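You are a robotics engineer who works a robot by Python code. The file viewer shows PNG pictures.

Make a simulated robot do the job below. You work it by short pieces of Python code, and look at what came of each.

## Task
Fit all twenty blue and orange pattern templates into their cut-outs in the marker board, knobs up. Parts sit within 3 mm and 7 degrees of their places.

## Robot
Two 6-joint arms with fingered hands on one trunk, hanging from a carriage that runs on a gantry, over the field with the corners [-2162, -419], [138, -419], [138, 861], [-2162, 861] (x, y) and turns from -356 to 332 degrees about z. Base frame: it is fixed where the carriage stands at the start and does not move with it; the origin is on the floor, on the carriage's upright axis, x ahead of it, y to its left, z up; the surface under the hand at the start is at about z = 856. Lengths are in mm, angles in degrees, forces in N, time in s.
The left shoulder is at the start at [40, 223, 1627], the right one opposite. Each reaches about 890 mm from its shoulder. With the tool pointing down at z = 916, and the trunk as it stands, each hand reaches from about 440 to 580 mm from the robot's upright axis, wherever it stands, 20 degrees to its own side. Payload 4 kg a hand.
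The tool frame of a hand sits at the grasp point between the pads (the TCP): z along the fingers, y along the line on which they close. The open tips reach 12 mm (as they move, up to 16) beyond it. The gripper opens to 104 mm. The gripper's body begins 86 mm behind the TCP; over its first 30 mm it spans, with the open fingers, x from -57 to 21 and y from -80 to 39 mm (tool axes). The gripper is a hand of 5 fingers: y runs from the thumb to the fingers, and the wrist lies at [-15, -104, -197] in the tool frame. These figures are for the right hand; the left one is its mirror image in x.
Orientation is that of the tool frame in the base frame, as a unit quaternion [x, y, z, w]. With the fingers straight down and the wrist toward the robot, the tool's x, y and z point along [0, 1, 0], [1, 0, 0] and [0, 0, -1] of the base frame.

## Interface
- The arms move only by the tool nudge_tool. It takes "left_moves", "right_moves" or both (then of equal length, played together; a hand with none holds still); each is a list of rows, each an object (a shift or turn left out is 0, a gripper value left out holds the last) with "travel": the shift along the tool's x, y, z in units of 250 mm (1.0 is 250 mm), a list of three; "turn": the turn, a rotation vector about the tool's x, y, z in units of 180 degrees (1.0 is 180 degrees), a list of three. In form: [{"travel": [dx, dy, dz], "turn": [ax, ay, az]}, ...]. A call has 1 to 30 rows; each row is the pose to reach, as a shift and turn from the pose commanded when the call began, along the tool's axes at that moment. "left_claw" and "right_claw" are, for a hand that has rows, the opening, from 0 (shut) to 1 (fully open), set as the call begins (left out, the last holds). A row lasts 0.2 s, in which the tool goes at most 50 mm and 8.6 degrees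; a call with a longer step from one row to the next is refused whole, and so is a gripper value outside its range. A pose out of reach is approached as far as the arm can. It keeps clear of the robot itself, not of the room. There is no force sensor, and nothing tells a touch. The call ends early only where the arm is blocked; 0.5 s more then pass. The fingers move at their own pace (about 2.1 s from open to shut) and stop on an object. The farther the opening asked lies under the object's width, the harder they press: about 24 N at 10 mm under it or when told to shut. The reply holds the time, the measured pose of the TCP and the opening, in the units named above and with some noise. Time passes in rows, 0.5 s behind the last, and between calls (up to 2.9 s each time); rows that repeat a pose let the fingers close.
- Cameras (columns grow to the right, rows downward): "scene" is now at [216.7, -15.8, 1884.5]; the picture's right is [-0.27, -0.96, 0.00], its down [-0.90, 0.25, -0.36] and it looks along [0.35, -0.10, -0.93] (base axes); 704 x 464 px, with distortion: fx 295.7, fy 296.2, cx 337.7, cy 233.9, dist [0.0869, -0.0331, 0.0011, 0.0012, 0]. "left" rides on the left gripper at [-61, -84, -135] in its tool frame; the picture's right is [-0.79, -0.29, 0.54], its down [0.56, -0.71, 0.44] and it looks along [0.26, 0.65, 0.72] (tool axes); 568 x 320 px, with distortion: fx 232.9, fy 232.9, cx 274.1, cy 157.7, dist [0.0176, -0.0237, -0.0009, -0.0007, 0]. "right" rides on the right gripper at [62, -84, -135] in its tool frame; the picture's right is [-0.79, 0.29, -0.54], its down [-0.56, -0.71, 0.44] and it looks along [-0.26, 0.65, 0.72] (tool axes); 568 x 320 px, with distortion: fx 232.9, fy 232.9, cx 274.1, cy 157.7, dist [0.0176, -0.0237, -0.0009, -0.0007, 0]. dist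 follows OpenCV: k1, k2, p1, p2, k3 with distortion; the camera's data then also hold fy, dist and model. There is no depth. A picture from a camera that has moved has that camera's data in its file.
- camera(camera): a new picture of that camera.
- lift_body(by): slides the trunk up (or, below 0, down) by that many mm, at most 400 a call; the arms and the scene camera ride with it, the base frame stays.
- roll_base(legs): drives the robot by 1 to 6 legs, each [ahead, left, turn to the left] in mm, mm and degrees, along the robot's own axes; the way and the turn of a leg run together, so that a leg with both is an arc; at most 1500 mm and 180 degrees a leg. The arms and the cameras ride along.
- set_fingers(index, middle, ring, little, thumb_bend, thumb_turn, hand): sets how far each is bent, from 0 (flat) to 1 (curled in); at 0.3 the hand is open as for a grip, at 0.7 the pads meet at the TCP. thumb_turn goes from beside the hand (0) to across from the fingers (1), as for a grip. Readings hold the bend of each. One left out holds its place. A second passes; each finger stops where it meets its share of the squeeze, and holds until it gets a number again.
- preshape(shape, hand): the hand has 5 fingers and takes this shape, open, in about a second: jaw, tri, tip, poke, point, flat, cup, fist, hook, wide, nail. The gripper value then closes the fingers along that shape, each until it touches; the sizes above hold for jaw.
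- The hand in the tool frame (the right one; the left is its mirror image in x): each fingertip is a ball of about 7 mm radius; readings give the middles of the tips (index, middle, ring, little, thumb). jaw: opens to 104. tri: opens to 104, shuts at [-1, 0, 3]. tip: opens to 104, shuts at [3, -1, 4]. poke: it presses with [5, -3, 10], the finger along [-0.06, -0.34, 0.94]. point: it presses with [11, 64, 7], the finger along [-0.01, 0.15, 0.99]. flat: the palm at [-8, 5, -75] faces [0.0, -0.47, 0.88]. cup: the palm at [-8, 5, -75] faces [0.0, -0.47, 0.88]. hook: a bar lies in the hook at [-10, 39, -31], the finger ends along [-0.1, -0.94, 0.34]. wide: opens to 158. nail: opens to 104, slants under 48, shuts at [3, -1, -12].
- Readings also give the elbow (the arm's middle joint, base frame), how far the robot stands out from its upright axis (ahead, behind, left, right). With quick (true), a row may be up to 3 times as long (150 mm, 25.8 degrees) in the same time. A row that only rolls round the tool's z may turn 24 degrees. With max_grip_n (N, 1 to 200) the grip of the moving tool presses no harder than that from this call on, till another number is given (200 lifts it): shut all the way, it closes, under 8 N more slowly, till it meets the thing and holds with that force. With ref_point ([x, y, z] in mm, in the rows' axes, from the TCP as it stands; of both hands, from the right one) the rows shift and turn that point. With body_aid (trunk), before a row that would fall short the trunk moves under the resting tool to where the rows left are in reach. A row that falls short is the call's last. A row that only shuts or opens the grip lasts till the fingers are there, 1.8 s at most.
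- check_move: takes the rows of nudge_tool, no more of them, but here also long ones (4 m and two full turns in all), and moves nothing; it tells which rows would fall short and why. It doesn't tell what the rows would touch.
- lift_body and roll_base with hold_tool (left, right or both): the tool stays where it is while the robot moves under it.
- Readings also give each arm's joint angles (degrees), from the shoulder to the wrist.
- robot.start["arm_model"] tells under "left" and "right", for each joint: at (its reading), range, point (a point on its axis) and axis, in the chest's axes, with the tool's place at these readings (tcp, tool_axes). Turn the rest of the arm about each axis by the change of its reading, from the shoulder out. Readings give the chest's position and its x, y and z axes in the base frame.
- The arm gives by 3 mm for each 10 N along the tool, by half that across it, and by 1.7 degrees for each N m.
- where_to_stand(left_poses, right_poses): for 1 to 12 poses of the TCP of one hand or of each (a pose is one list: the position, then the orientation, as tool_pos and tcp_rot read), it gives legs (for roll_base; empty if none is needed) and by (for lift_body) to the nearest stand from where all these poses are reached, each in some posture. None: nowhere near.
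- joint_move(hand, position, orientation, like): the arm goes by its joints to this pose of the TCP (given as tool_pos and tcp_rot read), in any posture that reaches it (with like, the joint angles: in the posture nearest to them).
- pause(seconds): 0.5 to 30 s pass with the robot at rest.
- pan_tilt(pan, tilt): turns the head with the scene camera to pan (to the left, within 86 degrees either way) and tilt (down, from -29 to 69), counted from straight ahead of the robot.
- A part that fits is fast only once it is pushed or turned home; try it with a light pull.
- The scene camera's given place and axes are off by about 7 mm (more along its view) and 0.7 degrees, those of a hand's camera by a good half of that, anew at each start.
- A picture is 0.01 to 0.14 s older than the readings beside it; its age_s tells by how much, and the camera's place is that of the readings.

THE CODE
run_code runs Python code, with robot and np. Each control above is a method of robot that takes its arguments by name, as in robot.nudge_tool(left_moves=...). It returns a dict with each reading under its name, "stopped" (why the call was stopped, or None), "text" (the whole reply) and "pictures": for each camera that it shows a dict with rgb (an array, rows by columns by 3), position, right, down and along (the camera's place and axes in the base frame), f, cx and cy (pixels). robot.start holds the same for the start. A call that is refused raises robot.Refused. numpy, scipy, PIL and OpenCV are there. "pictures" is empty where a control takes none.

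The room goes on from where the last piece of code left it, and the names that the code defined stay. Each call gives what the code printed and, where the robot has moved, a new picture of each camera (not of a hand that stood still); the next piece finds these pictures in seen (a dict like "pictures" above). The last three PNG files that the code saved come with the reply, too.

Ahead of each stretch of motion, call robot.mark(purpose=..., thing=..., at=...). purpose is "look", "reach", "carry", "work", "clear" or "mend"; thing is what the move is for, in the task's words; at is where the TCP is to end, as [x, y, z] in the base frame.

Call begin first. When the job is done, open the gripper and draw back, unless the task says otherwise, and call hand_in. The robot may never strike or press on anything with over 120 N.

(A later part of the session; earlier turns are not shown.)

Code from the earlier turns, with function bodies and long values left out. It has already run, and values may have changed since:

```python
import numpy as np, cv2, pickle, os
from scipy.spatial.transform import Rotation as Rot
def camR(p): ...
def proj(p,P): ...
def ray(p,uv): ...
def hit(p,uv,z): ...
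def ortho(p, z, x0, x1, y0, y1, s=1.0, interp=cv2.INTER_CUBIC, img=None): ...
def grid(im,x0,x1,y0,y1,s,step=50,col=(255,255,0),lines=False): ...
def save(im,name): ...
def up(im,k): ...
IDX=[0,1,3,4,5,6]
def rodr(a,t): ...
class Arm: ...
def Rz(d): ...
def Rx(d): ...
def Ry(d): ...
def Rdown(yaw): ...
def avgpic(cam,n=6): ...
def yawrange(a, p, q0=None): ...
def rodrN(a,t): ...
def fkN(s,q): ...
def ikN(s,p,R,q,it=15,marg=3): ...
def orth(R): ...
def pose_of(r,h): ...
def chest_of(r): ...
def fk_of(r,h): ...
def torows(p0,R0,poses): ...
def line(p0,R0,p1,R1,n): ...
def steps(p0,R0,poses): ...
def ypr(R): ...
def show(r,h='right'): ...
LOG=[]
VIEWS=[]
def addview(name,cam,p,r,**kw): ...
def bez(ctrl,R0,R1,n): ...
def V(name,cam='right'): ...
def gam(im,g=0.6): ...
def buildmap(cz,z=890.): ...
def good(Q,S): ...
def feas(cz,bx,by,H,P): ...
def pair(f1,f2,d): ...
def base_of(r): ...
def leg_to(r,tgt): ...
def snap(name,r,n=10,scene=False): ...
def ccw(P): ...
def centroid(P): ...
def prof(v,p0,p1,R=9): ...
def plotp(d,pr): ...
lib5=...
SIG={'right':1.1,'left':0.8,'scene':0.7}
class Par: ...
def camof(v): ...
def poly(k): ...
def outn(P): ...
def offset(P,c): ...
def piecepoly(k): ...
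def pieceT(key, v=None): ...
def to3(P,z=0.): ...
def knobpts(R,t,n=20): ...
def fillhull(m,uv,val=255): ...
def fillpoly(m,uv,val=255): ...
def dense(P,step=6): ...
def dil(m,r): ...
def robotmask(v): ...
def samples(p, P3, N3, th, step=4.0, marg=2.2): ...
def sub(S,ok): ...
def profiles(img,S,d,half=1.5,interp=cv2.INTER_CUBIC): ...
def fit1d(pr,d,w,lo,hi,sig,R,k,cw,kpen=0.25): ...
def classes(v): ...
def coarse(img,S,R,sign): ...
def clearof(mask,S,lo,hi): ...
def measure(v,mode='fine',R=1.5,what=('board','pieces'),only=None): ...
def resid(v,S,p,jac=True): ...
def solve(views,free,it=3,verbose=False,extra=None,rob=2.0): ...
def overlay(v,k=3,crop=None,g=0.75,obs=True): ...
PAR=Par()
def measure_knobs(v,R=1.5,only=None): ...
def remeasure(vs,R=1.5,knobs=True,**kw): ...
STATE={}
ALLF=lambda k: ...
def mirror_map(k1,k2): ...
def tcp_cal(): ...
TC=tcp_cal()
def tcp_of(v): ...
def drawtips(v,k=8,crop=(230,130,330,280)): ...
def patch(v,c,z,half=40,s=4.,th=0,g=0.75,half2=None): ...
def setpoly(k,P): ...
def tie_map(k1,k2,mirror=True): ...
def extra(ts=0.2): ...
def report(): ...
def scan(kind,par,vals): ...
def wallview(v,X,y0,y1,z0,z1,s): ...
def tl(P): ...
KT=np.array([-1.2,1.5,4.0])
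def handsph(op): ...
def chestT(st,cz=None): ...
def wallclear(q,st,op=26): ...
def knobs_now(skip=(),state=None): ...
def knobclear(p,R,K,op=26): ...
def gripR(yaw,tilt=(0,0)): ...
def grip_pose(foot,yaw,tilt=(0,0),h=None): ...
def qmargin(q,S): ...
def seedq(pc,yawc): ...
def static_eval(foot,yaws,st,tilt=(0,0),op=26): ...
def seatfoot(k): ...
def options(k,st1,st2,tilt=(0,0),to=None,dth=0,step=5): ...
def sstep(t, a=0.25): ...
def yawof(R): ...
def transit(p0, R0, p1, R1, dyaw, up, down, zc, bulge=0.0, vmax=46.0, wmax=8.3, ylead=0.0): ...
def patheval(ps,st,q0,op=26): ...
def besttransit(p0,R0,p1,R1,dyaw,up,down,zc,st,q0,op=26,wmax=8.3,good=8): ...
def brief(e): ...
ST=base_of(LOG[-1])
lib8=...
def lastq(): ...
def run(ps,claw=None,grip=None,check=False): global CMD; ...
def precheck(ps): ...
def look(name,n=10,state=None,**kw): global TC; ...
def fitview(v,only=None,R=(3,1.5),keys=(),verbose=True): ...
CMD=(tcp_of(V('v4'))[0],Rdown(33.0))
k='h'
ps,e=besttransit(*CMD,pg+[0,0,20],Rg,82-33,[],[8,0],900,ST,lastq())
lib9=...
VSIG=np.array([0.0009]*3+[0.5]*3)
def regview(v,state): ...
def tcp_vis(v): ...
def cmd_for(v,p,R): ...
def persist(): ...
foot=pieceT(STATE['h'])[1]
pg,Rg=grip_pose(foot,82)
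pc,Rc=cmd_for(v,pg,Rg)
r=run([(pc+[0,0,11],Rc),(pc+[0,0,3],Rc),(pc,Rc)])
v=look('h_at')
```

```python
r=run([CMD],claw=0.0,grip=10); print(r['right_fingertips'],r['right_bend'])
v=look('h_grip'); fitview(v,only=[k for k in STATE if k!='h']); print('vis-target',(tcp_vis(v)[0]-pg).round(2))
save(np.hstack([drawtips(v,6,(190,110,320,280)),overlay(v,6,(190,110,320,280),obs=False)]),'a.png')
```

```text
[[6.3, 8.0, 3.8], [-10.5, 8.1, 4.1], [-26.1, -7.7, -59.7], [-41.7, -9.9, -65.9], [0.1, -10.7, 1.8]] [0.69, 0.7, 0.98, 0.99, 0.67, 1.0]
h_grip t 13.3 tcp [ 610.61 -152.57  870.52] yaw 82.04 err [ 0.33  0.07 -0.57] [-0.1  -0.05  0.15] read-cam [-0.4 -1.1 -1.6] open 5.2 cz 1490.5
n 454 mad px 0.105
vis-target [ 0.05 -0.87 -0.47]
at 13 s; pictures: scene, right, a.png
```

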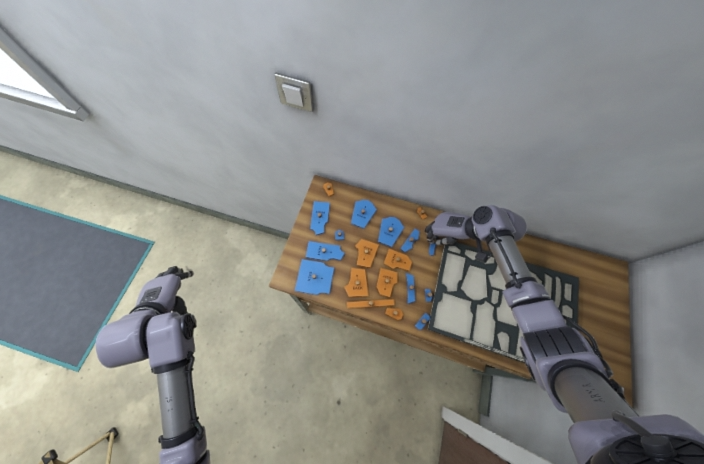

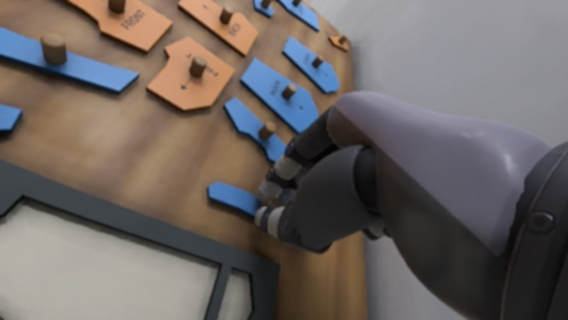

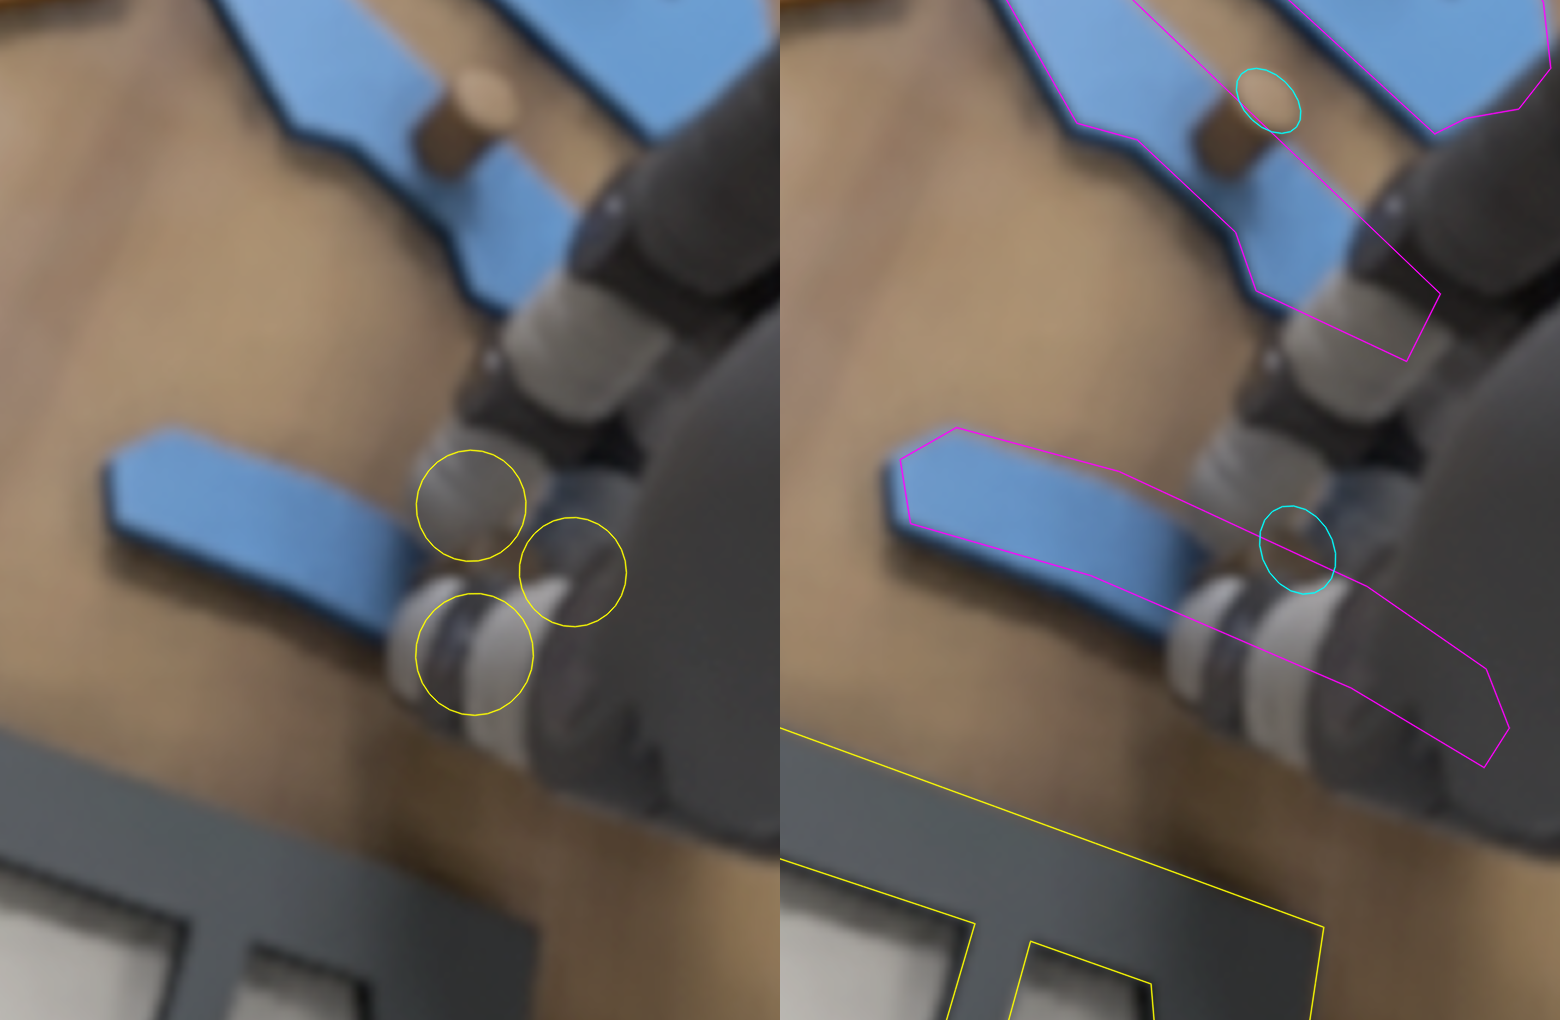

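```python
lib10 = r'''
CLOSEDPOLY=np.array([(340,92),(385,97),(440,105),(520,128),(568,145),(568,320),(472,320),(420,285),(395,245),(362,240),(332,252),(320,255),(290,248),(277,240),(265,233),(256.5,226),(254,220),(255,211),(261,205),(261,198),(258,191),(260,184),(266,179),(269,168),(275,162),(284,154),(286,146),(300,128),(335,100)])
def closedmask():
    m=np.zeros((320,568),np.uint8); cv2.fillPoly(m,[(CLOSEDPOLY*16).astype(np.int32)],255,8,4); return m
def free_from(R,t):
    z=R[:,2]; ax=np.cross([0,0,1],z); s=np.linalg.norm(ax); rv=ax/max(s,1e-9)*np.arcsin(min(1,s)); Y=Rot.from_rotvec(-rv).as_matrix()@R
    return np.array([t[0],t[1],np.degrees(np.arctan2(Y[1,0],Y[0,0])),t[2],np.degrees(rv[0]),np.degrees(rv[1])])
def inhand(v,key):
    t,R=tcp_vis(v); Rm,f=pieceT(key); return R.T@(f-t),R.T@Rm
def describe(ih):
    f,Rm=ih; z=Rm[:,2]; kp=f+z*(KT[2]-f[2])/z[2]
    return 'foot %s axis@tips %s tilt(x,y) %s spin %.2f'%(f.round(2),kp[:2].round(2),np.degrees(np.arcsin(z[:2])).round(2),np.degrees(np.arctan2(Rm[1,0],Rm[0,0])))
def fitheld(v,k,R,t,sig,R_=(4,2.5,1.5,1.5),axis_sig=None,axis=None):
    key=('free',k,v['name']); x=free_from(R,t); PAR.add(key,x,sig); v['state'][k]=key; v['mask']=closedmask(); v['held']=k
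    fitview(v,only=[j for j in v['state'] if j!=k],verbose=False); base=v['obs']
    def ex():
        if axis_sig is None: return []
        def f():
            ff,Rm=inhand(v,key); z=Rm[:,2]; return (ff+z*(KT[2]-ff[2])/z[2])[:2]-(KT[:2] if axis is None else axis)
        r0=f(); J=np.zeros((2,6))
        for i in range(6):
            PAR.v[key][i]+=1e-3; J[:,i]=(f()-r0)/1e-3; PAR.v[key][i]-=1e-3
        return [(r0/axis_sig,{key:J/axis_sig})]
    for RR in R_:
        v['obs']=measure(v,'fine',RR,what=('pieces',),only=[k]); s=solve([v],lambda kk:kk==key,4,False,ex,rob=2.0 if RR<3 else 8.0)
    r_=np.concatenate([resid(v,S,camof(v),False) for S in v['obs']]); v['obs']=v['obs']+base
    rb=np.concatenate([resid(v,S,camof(v),False) for S in base])
    print('held',k,PAR[key].round(2),'sd',s[key].round(2),'n',len(r_),'rms %.2f'%np.sqrt((r_**2).mean()),'| scene n',len(rb),'mad %.2f'%(1.48*np.median(np.abs(rb))),'\n  ',describe(inhand(v,key)))
    return key
'''
open('lib10.py','w').write(lib10); exec(lib10)
Rm,f=pieceT(STATE['h'])
key=fitheld(v,'h',Rm,f,[3,3,6,0.15,0.3,0.3]); ih0=inhand(v,key)
key=fitheld(v,'h',*pieceT(key),[3,3,6,0.3,3,3])
key=fitheld(v,'h',Rz(PAR[key][2]),np.r_[PAR[key][:2],f[2]],[3,3,6,0.15,0.3,0.3])
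save(overlay(v,6,(190,150,320,260)),'a.png')
def place_pose(ih,foot,th=0.):
    f,Rm=ih; R=Rz(th)@Rm.T; return np.array(foot)-R@f,R
PAR.add('zs',PAR['zb']+0.25,1)
p1,R1=place_pose(ih0,seatfoot('h')+[0,0,8]); p1,R1=cmd_for(v,p1,R1); dy=(yawof(R1)-yawof(CMD[1]))%360-360; print(p1,yawof(R1),dy)
ps,e=besttransit(*CMD,p1,R1,dy,[8,24],[18,6,0],915,ST,lastq(),op=11); print(brief(e)); print(np.array([np.r_[p,yawof(R),q] for (p,R),q in zip(ps,e['Q'])]).round(0))
precheck(ps)
```

```text
held h [ 6.0986e+02 -1.5324e+02 -1.8448e+02  8.5697e+02 -4.5000e-01 -1.7000e-01] sd [0.09 0.13 0.25 0.15 0.27 0.29] n 22 rms 0.18 | scene n 459 mad 0.10 
   foot [-0.84 -1.4  12.9 ] axis@tips [-0.77 -1.33] tilt(x,y) [0.47 0.46] spin -3.50
held h [ 6.0979e+02 -1.5329e+02  1.7567e+02  8.5695e+02 -2.8500e+00  1.2000e-01] sd [0.26 0.18 0.8  0.3  0.75 1.47] n 22 rms 0.06 | scene n 460 mad 0.10 
   foot [-0.78 -1.46 12.93] axis@tips [-0.7  -1.01] tilt(x,y) [0.51 2.87] spin -3.65
held h [ 6.0986e+02 -1.5325e+02  1.7550e+02  8.5698e+02 -4.5000e-01 -1.8000e-01] sd [0.09 0.13 0.25 0.15 0.27 0.29] n 22 rms 0.18 | scene n 460 mad 0.10 
   foot [-0.84 -1.41 12.9 ] axis@tips [-0.77 -1.34] tilt(x,y) [0.47 0.46] spin -3.49
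[ 565.12613456 -521.51252914  884.58425567] -93.63057886617399 -175.5171963594346
{'score': 18.2, 'm': 28.1, 'w': 60.5, 'dq': 13.8, 'n': 28, 'b': (0, 0)}
[[ 610. -153.  879.   82.    6.   29.   71.   64.  -63.  -69.]
 [ 610. -153.  895.   82.    5.   30.   76.   64.  -64.  -66.]
 [ 610. -156.  910.   80.    2.   32.   80.   64.  -63.  -62.]
 [ 608. -168.  915.   75.   -1.   33.   84.   64.  -59.  -55.]
 [ 606. -185.  915.   67.   -6.   35.   87.   61.  -53.  -46.]
 [ 604. -202.  915.   59.  -10.   37.   89.   58.  -48.  -36.]
 [ 602. -219.  915.   50.  -13.   37.   91.   52.  -43.  -24.]
 [ 600. -236.  915.   42.  -17.   38.   93.   45.  -39.  -12.]
 [ 598. -252.  915.   34.  -20.   38.   93.   37.  -36.    1.]
 [ 596. -269.  915.   26.  -22.   38.   94.   28.  -34.   15.]
 [ 594. -286.  915.   18.  -24.   38.   93.   19.  -34.   29.]
 [ 592. -303.  915.   10.  -25.   38.   93.   11.  -35.   42.]
 [ 590. -320.  915.    2.  -27.   38.   92.    5.  -37.   54.]
 [ 588. -337.  915.   -6.  -27.   38.   92.    0.  -40.   64.]
 [ 586. -354.  915.  -14.  -28.   38.   91.   -3.  -43.   73.]
 [ 584. -371.  915.  -22.  -28.   38.   91.   -4.  -47.   81.]
 [ 581. -388.  915.  -30.  -28.   39.   90.   -5.  -52.   88.]
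 [ 579. -405.  915.  -38.  -27.   39.   89.   -4.  -56.   94.]
 [ 577. -422.  915.  -46.  -27.   40.   88.   -3.  -60.   99.]
 [ 575. -439.  915.  -54.  -26.   40.   87.   -1.  -65.  105.]
 [ 573. -456.  915.  -62.  -24.   41.   85.    2.  -68.  109.]
 [ 571. -472.  915.  -70.  -23.   42.   83.    5.  -72.  114.]
 [ 569. -489.  915.  -78.  -21.   43.   80.    8.  -75.  118.]
 [ 567. -506.  915.  -86.  -19.   43.   77.   11.  -78.  122.]
 [ 566. -518.  912.  -92.  -17.   44.   74.   13.  -79.  125.]
 [ 565. -522.  903.  -94.  -15.   42.   70.   13.  -78.  125.]
 [ 565. -522.  891.  -94.  -13.   41.   67.   11.  -77.  124.]
 [ 565. -522.  885.  -94.  -12.   40.   65.   10.  -76.  123.]]
at 13 s; pictures: scene, a.png
```

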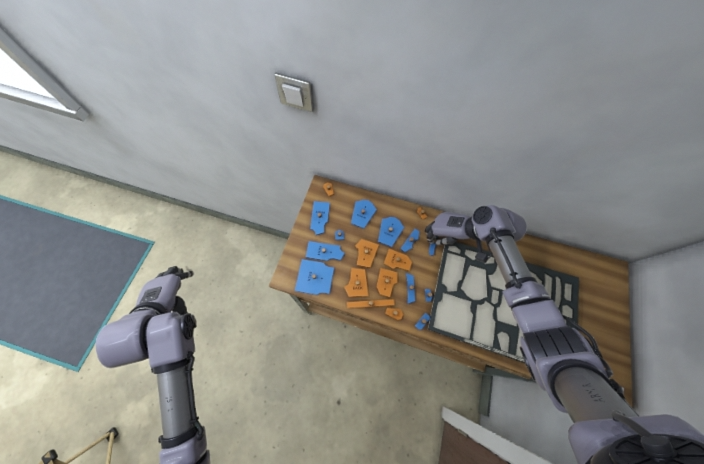

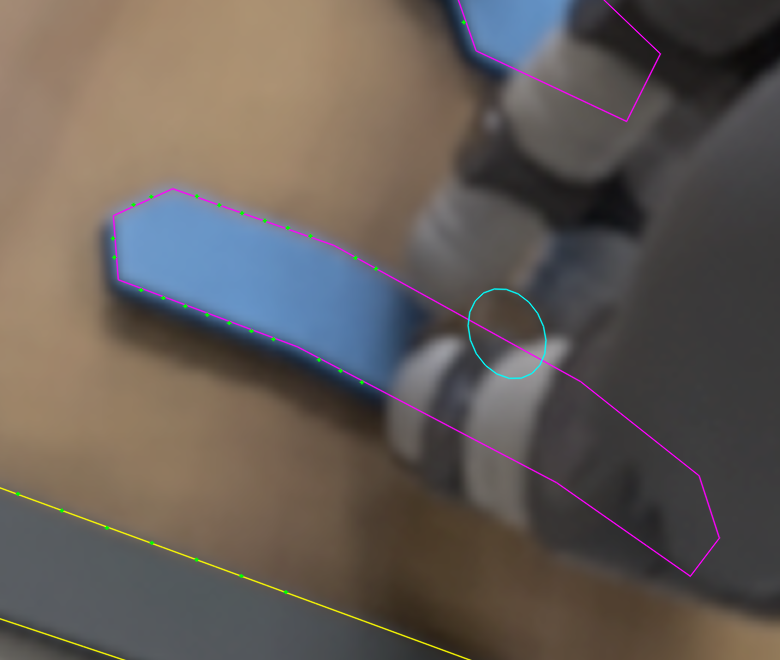

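```python
robot.mark(purpose='carry',thing='blue collar stand template',at=[float(x) for x in (p1-[0,0,8]).round()])
r=run(ps); print(r['right_fingertips'])
st=dict(STATE); del st['h']
v=look('h_hov',state=st); v['mask']=closedmask()
t,R=tcp_vis(v); key=fitheld(v,'h',R@ih0[1],t+R@ih0[0],[3,3,6,0.5,5,5])
print(PAR['view','h_hov','right'].round(4),seatfoot('h'))
save(overlay(v,3,(0,0,400,320)),'a.png'); save(np.hstack([overlay(v,6,(190,140,310,280)),up(gam(v['rgb'],0.75),6)[840:1680,1140:1860]]),'b.png')
```

```text
[[6.3, 8.0, 3.8], [-10.5, 8.1, 4.1], [-26.5, -4.0, -66.1], [-42.5, -6.6, -71.1], [0.1, -10.7, 1.8]]
h_hov t 19.4 tcp [ 563.51 -521.57  884.93] yaw -93.44 err [-1.62 -0.05  0.35] [0.08 0.07 0.19] read-cam [ 1.3 -0.5 -0.7] open 5.1 cz 1490.6
held h [ 561.81 -519.63    1.74  872.23  -12.77   -9.75] sd [0.52 0.32 1.5  0.49 2.43 2.27] n 21 rms 0.45 | scene n 145 mad 0.16 
   foot [ 1.06 -4.36 12.29] axis@tips [-0.43 -6.08] tilt(x,y) [-10.01 -11.51] spin -6.16
[1.7000e-03 7.0000e-04 1.3000e-03 2.7566e+00 4.1740e-01 2.5296e+00] [ 563.46384882 -519.28502651  862.45762406]
at 19 s; pictures: scene, right, a.png, b.png
```

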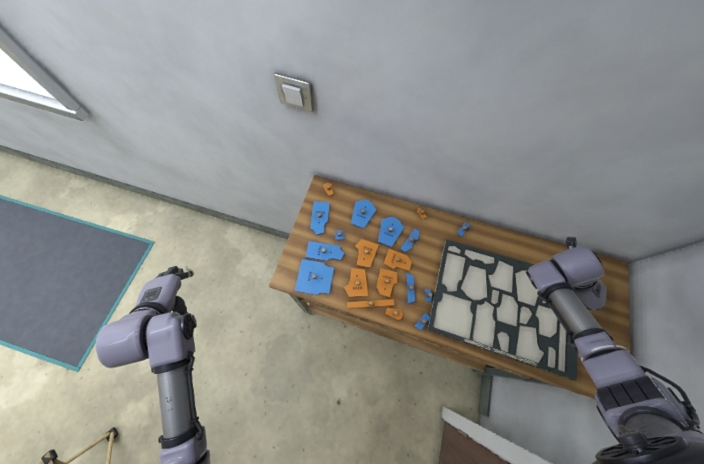

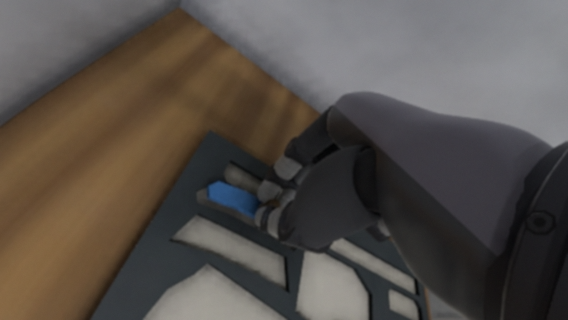

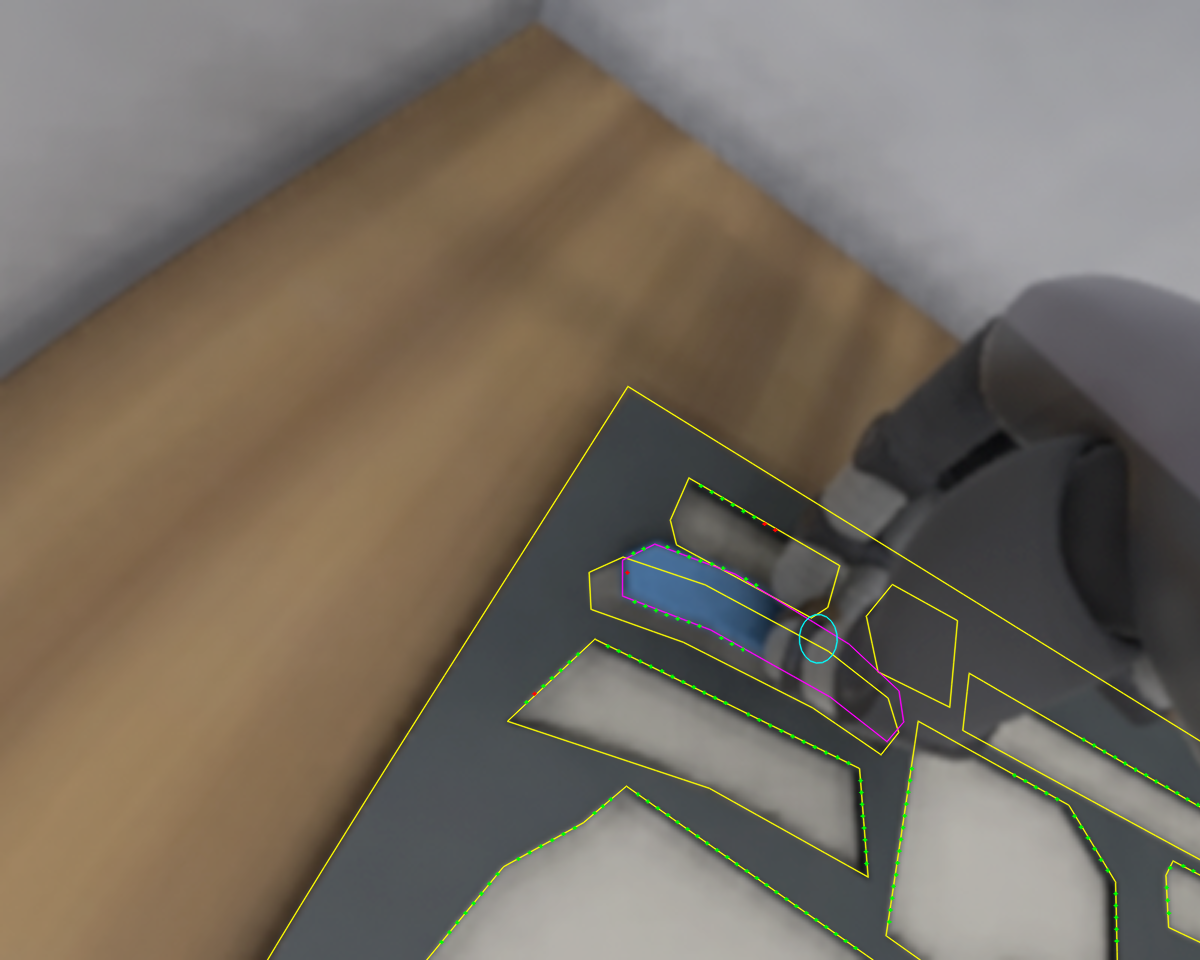

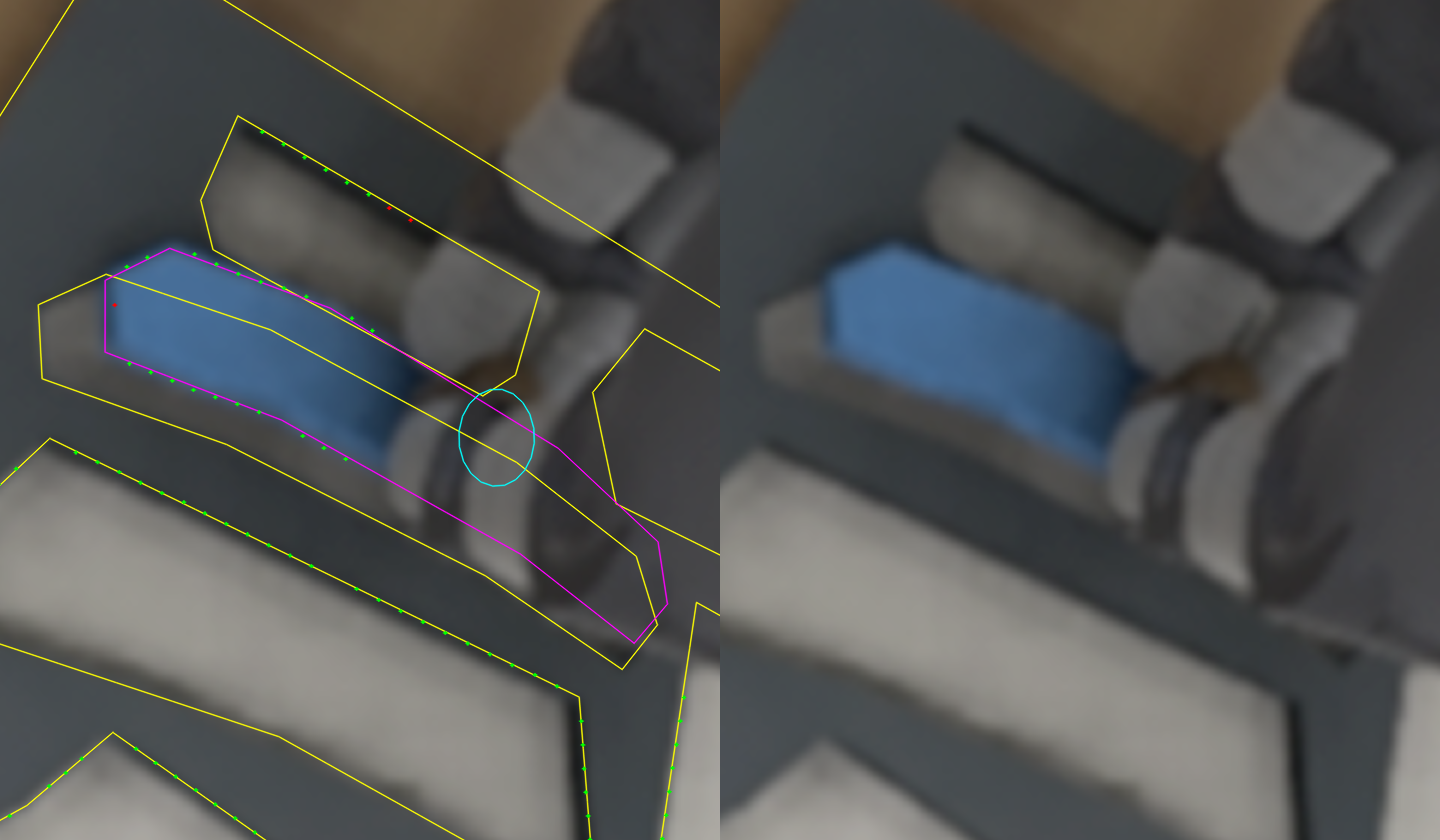

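```python
def crop(v,c,k,g=0.7): return up(gam(v['rgb'][c[1]:c[3],c[0]:c[2]],g),k).copy()
c=(195,150,315,250)
a1=crop(V('h_grip'),c,6); a2=crop(V('h_hov'),c,6,0.6)
def edges(v):
    im=v['rgb'].astype(np.float32); f=(im[...,2]-im[...,0])/(im[...,2]+im[...,0]+10); f=up(f[c[1]:c[3],c[0]:c[2]],6); return cv2.findContours((f>0.2).astype(np.uint8),cv2.RETR_LIST,cv2.CHAIN_APPROX_NONE)[0]
b1=a1.copy(); b2=a2.copy()
for b in(b1,b2):
    cv2.drawContours(b,edges(V('h_grip')),-1,(255,255,0),1); cv2.drawContours(b,edges(V('h_hov')),-1,(255,0,0),1)
save(np.vstack([np.hstack([a1,a2]),np.hstack([b1,b2])]),'a.png')
FIXH=lambda k:ALLF(k) and k[0]!='free'
for w in VIEWS: w['obs']=[S for S in w['obs'] if S.get('key',('',))[0]!='free']
sd=solve(VIEWS,FIXH,3,True,extra); report()
for w in VIEWS:
    if w['cam']=='right': print(w['name'],(tcp_vis(w)[0]-tcp_of(w)[0]).round(2),(tcp_vis(w)[0]-pose_of(w['read'],'right')[0]).round(2),(tcp_vis(w)[0]-fk_of(w['read'],'right')[0]).round(2),np.degrees(camR(w)@PAR['view',w['name'],'right'][:3]).round(2))
```

```text
n 6135 mad px 0.1
('cam', 'right') [ 3.6000e-03  1.9000e-03  5.0000e-03 -9.6800e-02  1.2829e+00 -2.6708e+00] [0.0007 0.0007 0.0007 0.3686 0.3337 0.5511]
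('bias', 'right', 'pocket') [0.0546] [0.0232]
('bias', 'right', 'piece') [0.3705] [0.0174]
('bias', 'right', 'knob') [-0.2143] [0.047]
('cam', 'left') [-8.0000e-04  6.9000e-03  1.3500e-02  1.6769e+00 -1.4165e+00 -9.4800e-02] [0.0012 0.0013 0.001  0.7841 0.6783 0.7865]
('bias', 'left', 'pocket') [0.] [0.1]
('bias', 'left', 'piece') [0.3045] [0.0222]
('bias', 'left', 'knob') [-0.2562] [0.0545]
('cam', 'scene') [-3.8000e-03  4.3000e-03 -5.1000e-03  9.0130e+00  4.7750e-01 -2.9227e+00] [1.4000e-03 1.0000e-03 1.0000e-03 1.0797e+00 1.3642e+00 1.1392e+00]
('bias', 'scene', 'pocket') [0.0118] [0.0212]
('bias', 'scene', 'piece') [0.0901] [0.0134]
('bias', 'scene', 'knob') [0.] [0.1]
zt [851.4323] [0.734]
th [4.] [0.]
zb [860.5102] [0.7327]
depth [3.75] [0.]
clear [1.0148] [0.0378]
kr [5.7973] [0.0431]
kh [14.7139] [0.0596]
zs [862.4576] [1.]
start [ 0.03 -0.7  -0.19] [-1.61  0.45 -0.27] [-0.6  -1.16 -0.02] [-0.04  0.03  0.03]
v1 [-0.23 -0.43 -0.1 ] [-1.6   0.02 -0.85] [-1.73 -1.12 -0.15] [0.03 0.02 0.07]
v2 [-0.33  0.13  0.7 ] [-0.83  0.55  0.15] [-0.99  0.55  0.3 ] [ 0.02 -0.06 -0.04]
v3 [-1.02 -0.26  0.37] [-0.58  0.85  0.41] [-0.69  0.57 -0.95] [-0.1  -0.   -0.03]
v4 [ 0.25 -0.23  0.13] [0.   0.38 0.16] [-0.03  0.09 -0.39] [-0.04 -0.01 -0.  ]
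h_pre [-0.55 -0.44  0.14] [-0.9   0.29  1.48] [-0.27  0.27 -0.56] [-0.01  0.04  0.03]
h_at [-0.87  0.25 -0.41] [-0.6   1.38  1.18] [-0.31  0.84 -0.46] [ 0.01  0.05 -0.03]
h_grip [-0.89  0.21 -0.42] [-0.71  1.39  1.2 ] [-0.81  0.95 -0.78] [ 0.    0.05 -0.02]
h_hov [-1.81 -1.13 -0.18] [-3.1  -0.6   0.55] [-4.21 -1.23 -0.96] [-0.04  0.01 -0.03]
at 19 s; pictures: a.png
```

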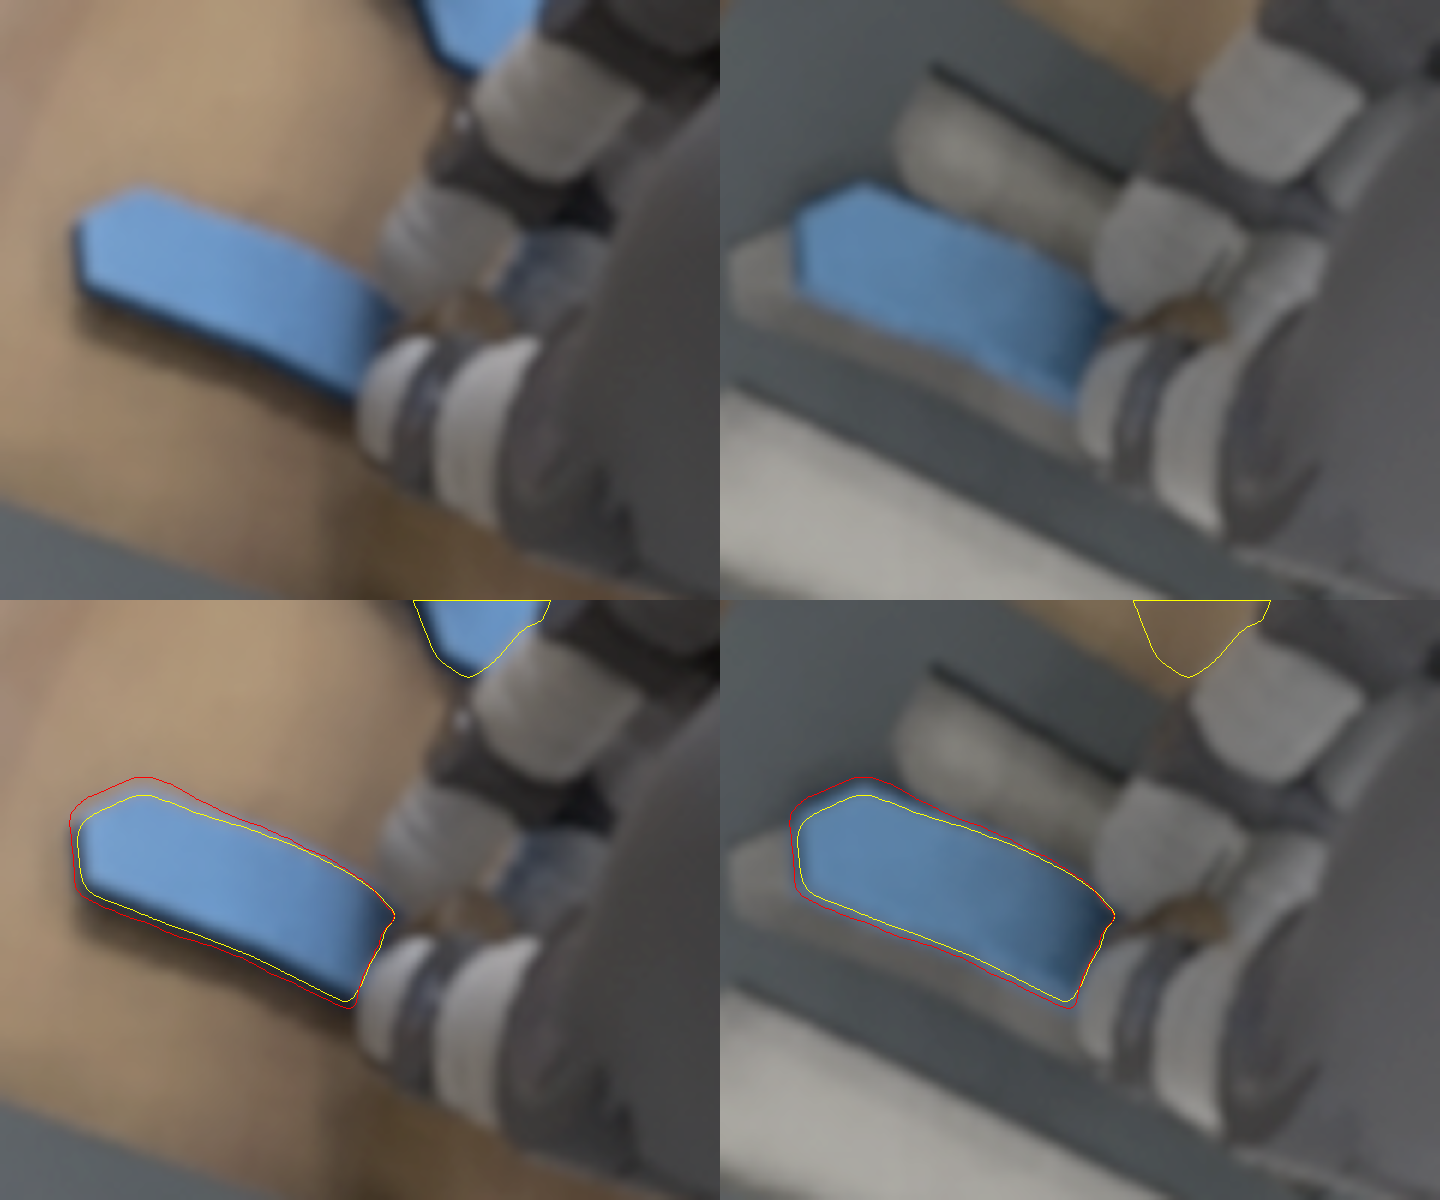

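```python
# side brightness against the facing direction
rows=[]
for w in VIEWS:
    if w['cam']=='scene': continue
    img=w['rgb'].astype(np.float32)
    for S in w['obs']:
        if S['kind'] in('piece','pocket') and S['k']!='BOARD':
            S2=sub(S,S['w']>2.6*SIG[w['cam']])
            if not len(S2['w']): continue
            d=np.arange(-4,9,0.25); pr=profiles(img,S2,d).sum(2)
            for i in range(len(pr)): rows.append((S['kind']=='piece',np.degrees(np.arctan2(S2['N3'][i,1],S2['N3'][i,0])),np.interp(S2['o'][i]+S2['w'][i]/2,d,pr[i])/np.interp(S2['o'][i]-2.5,d,pr[i])))
rows=np.array(rows)
for kd in(0,1):
    print(kd,[(a,int(m.sum()),round(float(np.median(rows[m,2])),2)) for a in range(-180,180,30) for m in[(rows[:,0]==kd)&(rows[:,1]>=a)&(rows[:,1]<a+30)] if m.sum()])
lib5=lib5.replace("B=np.stack([1-F1+k*(F1-F2)","k=np.reshape(k,(-1,1,1)); B=np.stack([1-F1+k*(F1-F2)")
lib5=lib5.replace("d,w,lo,hi,sig,R,0.2,cw); top","d,w,lo,hi,sig,R,(sidek(S['N3']) if key[0]!='seat' else 0.2),cw,kpen=(0.6 if key[0]!='seat' else 0.25)); top")
lib5=lib5.replace("d,w,lo,hi,sig,R,0.35,np.ones(3))","d,w,lo,hi,sig,R,0.3+0.4*(sidek(S['N3'])-0.15),np.ones(3))")
lib5=lib5.replace("hi=np.minimum(w,2.5)+2.2*sig+0.3*R","hi=np.minimum(w,np.where(sidek(S['N3'])>0.5,6,2.5))+2.2*sig+0.3*R")
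lib5=lib5.replace("ok&=(top.max(1)<105)&(top.min(1)>18)","ok&=(top.max(1)<105)&(top.min(1)>12)").replace("(fl[:,1]>top[:,1]+32)","(fl[:,1]>top[:,1]*1.35+10)").replace("(fl[:,0]-fl[:,2]>18)&(fl[:,0]>70)","(fl[:,0]-fl[:,2]>15)&(fl[:,0]>45)")
lib5=lib5.replace("def regview(","def regview_old(").replace("class Par:","class Par_:")
lib5+=r'''
def sidek(N3):
    c=N3[:,0]*np.cos(np.radians(110))+N3[:,1]*np.sin(np.radians(110))
    return 0.15+0.8*np.clip(c,0,1)**0.6
'''
open('lib5.py','w').write(lib5); exec(lib5)
def refit(vs=None,it=2):
    global sd
    if vs: remeasure(vs,1.5)
    for w in VIEWS: w['obs']=[S for S in w['obs'] if S.get('key',('',))[0]!='free']
    sd=solve(VIEWS,FIXH,it,True,extra); PAR.v['zs'][:]=PAR['zb']+0.25 if not any(k[0]=='seat' for k in STATE.values()) else PAR['zs']
refit(VIEWS); refit(VIEWS); report()
vg=V('h_grip'); key=fitheld(vg,'h',Rz(175.5),np.r_[PAR['free','h','h_grip'][:2],PAR['zt']+4],[3,3,6,0.15,0.5,0.5]); ih0=inhand(vg,key)
v=V('h_hov'); t,R=tcp_vis(v); key=fitheld(v,'h',R@ih0[1],t+R@ih0[0],[3,3,6,0.3,1,1],R_=(2,1.5,1.5))
print(seatfoot('h'),(tcp_vis(v)[0]-tcp_of(v)[0]).round(2))
save(overlay(v,3,(0,0,400,320)),'a.png'); save(overlay(v,7,(170,140,320,280)),'b.png')
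```

```text
0 [(-180, 6, 0.5), (-150, 2, 0.32), (-120, 65, 0.26), (-90, 2, 0.18), (-30, 18, 0.23), (0, 4, 0.26), (30, 7, 0.68), (90, 5, 0.58)]
1 [(-180, 2, 0.25), (-150, 1, 0.24), (-120, 164, 0.19), (-90, 151, 0.18), (-60, 5, 0.17), (0, 9, 0.32), (60, 4, 0.58)]
n 6219 mad px 0.099
n 6233 mad px 0.103
('cam', 'right') [ 3.8000e-03  1.3000e-03  4.9000e-03  9.5000e-02  1.4720e+00 -2.6672e+00] [0.0007 0.0007 0.0007 0.3685 0.3337 0.551 ]
('bias', 'right', 'pocket') [0.0579] [0.022]
('bias', 'right', 'piece') [0.3532] [0.0174]
('bias', 'right', 'knob') [-0.2096] [0.0472]
('cam', 'left') [ 2.0000e-04  6.8000e-03  1.2500e-02  2.2577e+00 -2.3720e-01  7.6000e-01] [0.0012 0.0013 0.0011 0.7872 0.6812 0.7859]
('bias', 'left', 'pocket') [0.] [0.1]
('bias', 'left', 'piece') [-0.057] [0.023]
('bias', 'left', 'knob') [-0.2366] [0.0552]
('cam', 'scene') [-5.7000e-03  5.9000e-03 -5.9000e-03  6.9916e+00 -1.2038e+00 -2.5476e+00] [1.4000e-03 1.0000e-03 1.0000e-03 1.0765e+00 1.3644e+00 1.1388e+00]
('bias', 'scene', 'pocket') [0.0315] [0.0203]
('bias', 'scene', 'piece') [0.0219] [0.0134]
('bias', 'scene', 'knob') [0.] [0.1]
zt [851.4939] [0.7335]
th [4.] [0.]
zb [860.3778] [0.732]
depth [3.75] [0.]
clear [0.9607] [0.0371]
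kr [5.7971] [0.043]
kh [14.6043] [0.0597]
zs [860.6278] [1.]
held h [ 6.1070e+02 -1.5281e+02  1.7552e+02  8.5544e+02 -9.9000e-01 -3.4000e-01] sd [0.11 0.13 0.31 0.15 0.4  0.47] n 22 rms 0.14 | scene n 468 mad 0.09 
   foot [-1.39 -0.37 14.65] axis@tips [-1.27 -0.19] tilt(x,y) [0.67 0.97] spin -3.50
held h [ 5.6057e+02 -5.2168e+02 -6.3000e-01  8.7006e+02  1.3300e+00 -2.4000e-01] sd [0.16 0.24 0.58 0.3  0.66 0.83] n 22 rms 0.27 | scene n 165 mad 0.09 
   foot [-1.4  -1.04 14.69] axis@tips [-1.36 -0.7 ] tilt(x,y) [0.26 1.84] spin -2.80
[ 564.43256293 -519.24850784  860.62775089] [-1.69 -1.11 -0.16]
at 19 s; pictures: a.png, b.png
```

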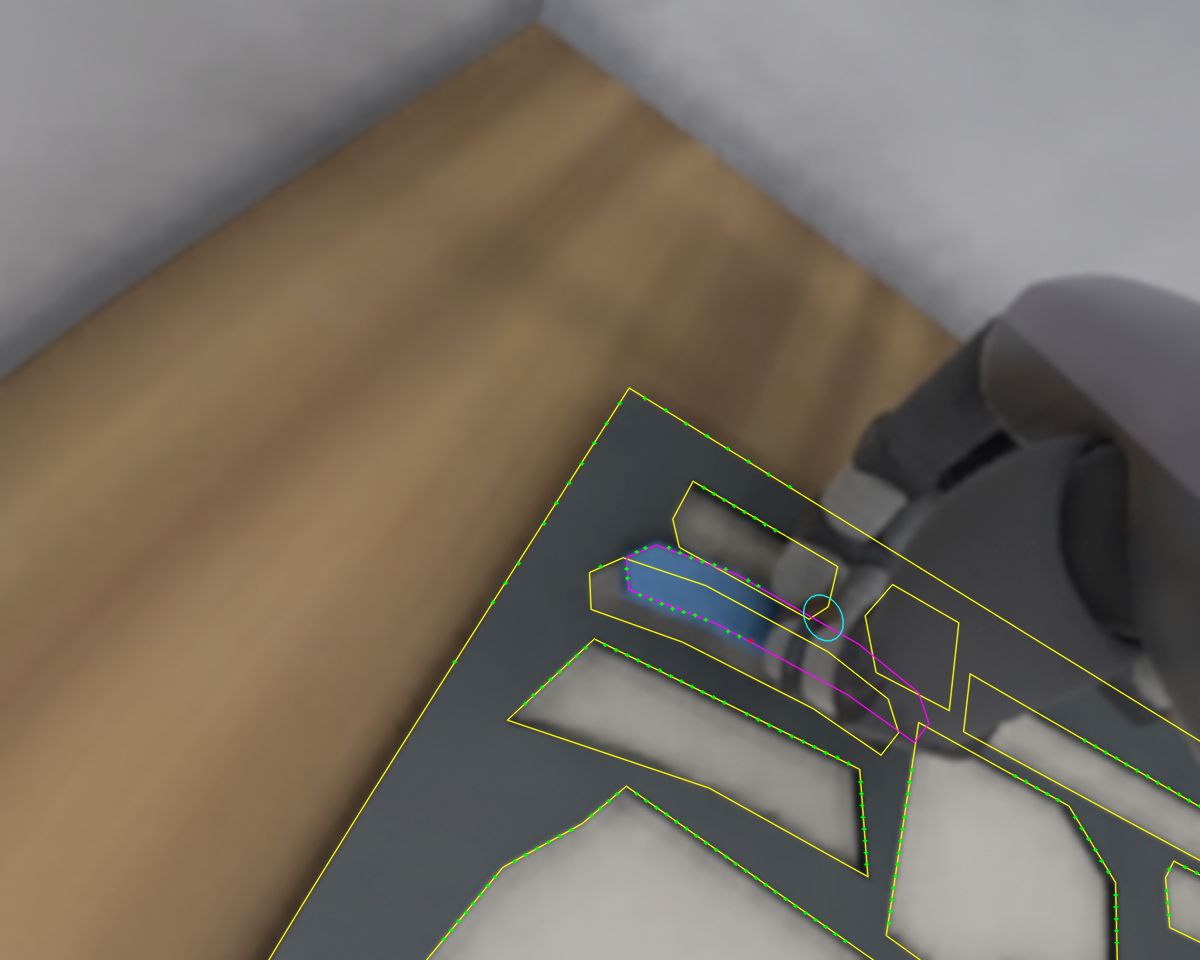

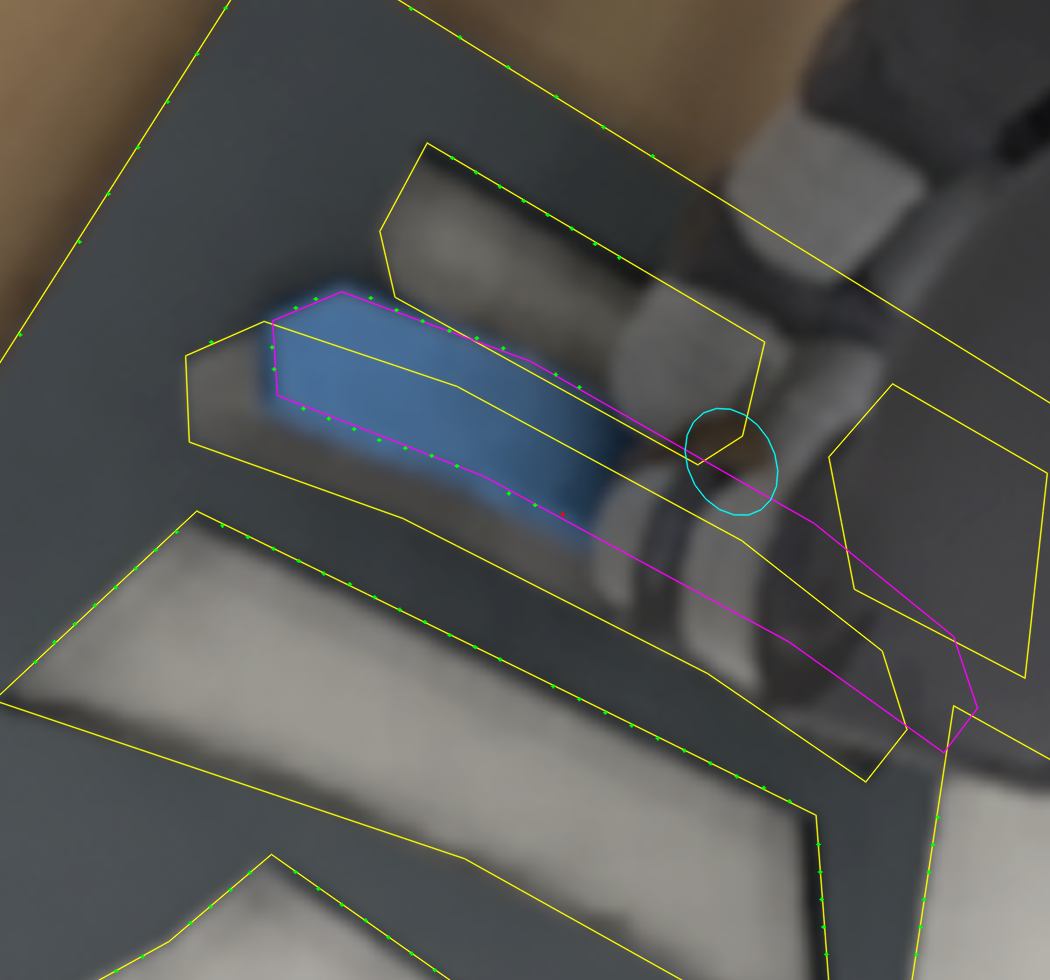

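```python
def mixih(a,b,w):
    return a[0]*(1-w)+b[0]*w, Rot.from_rotvec(w*Rot.from_matrix(b[1]@a[1].T).as_rotvec()).as_matrix()@a[1]
def flat_target(v,ih,foot,level=0.5):
    # hand pose that puts the knob foot at foot with spin 0, taking out a share of the template's tilt
    t,R=tcp_vis(v); x=free_from(R@ih[1],t); Rp=Rot.from_rotvec(np.radians([x[4],x[5],0])*(1-level)).as_matrix()
    Rn=Rp@ih[1].T; return np.array(foot)-Rn@ih[0],Rn
ih=mixih(ih0,inhand(v,key),0.35); print(describe(ih))
pt,Rt=flat_target(v,ih,seatfoot('h'),0.3); pc,Rc=cmd_for(v,pt,Rt); print((pc-CMD[0]).round(2),np.degrees(Rot.from_matrix(Rc@CMD[1].T).as_rotvec()).round(2))
r=run([(pc+[0,0,7.5],Rc),(pc+[0,0,5.5],Rc)])
v=look('h_hov2',state=st); t,R=tcp_vis(v); key=fitheld(v,'h',R@ih[1],t+R@ih[0],[3,3,6,0.3,1,1],R_=(2,1.5,1.5))
t,R=tcp_vis(v); print('vis-target',(t-pt).round(2),np.degrees(Rot.from_matrix(R@Rt.T).as_rotvec()).round(2),'vis-given',(t-tcp_of(v)[0]).round(2))
save(overlay(v,7,(170,140,320,280)),'b.png')
```

```text
foot [-1.39 -0.61 14.66] axis@tips [-1.3  -0.37] tilt(x,y) [0.52 1.27] spin -3.26
[ 3.87  2.93 -9.46] [-0.23 -0.02  0.18]
h_hov2 t 20.2 tcp [ 568.72 -518.21  880.45] yaw -93.35 err [-0.28  0.37 -0.17] [-0.05 -0.1   0.1 ] read-cam [ 1.4 -1.2 -0.1] open 5.1 cz 1490.5
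held h [ 5.6460e+02 -5.1951e+02 -6.9000e-01  8.6580e+02 -5.0000e-02 -5.0000e-01] sd [0.15 0.21 0.53 0.3  0.6  0.82] n 22 rms 0.19 | scene n 147 mad 0.11 
   foot [-1.62 -1.02 14.84] axis@tips [-1.6  -0.86] tilt(x,y) [0.09 0.86] spin -2.70
vis-target [ 0.33 -0.64  5.37] [-0.16 -0.13 -0.15] vis-given [-2.7  -2.17  0.22]
at 20 s; pictures: scene, right, b.png
```

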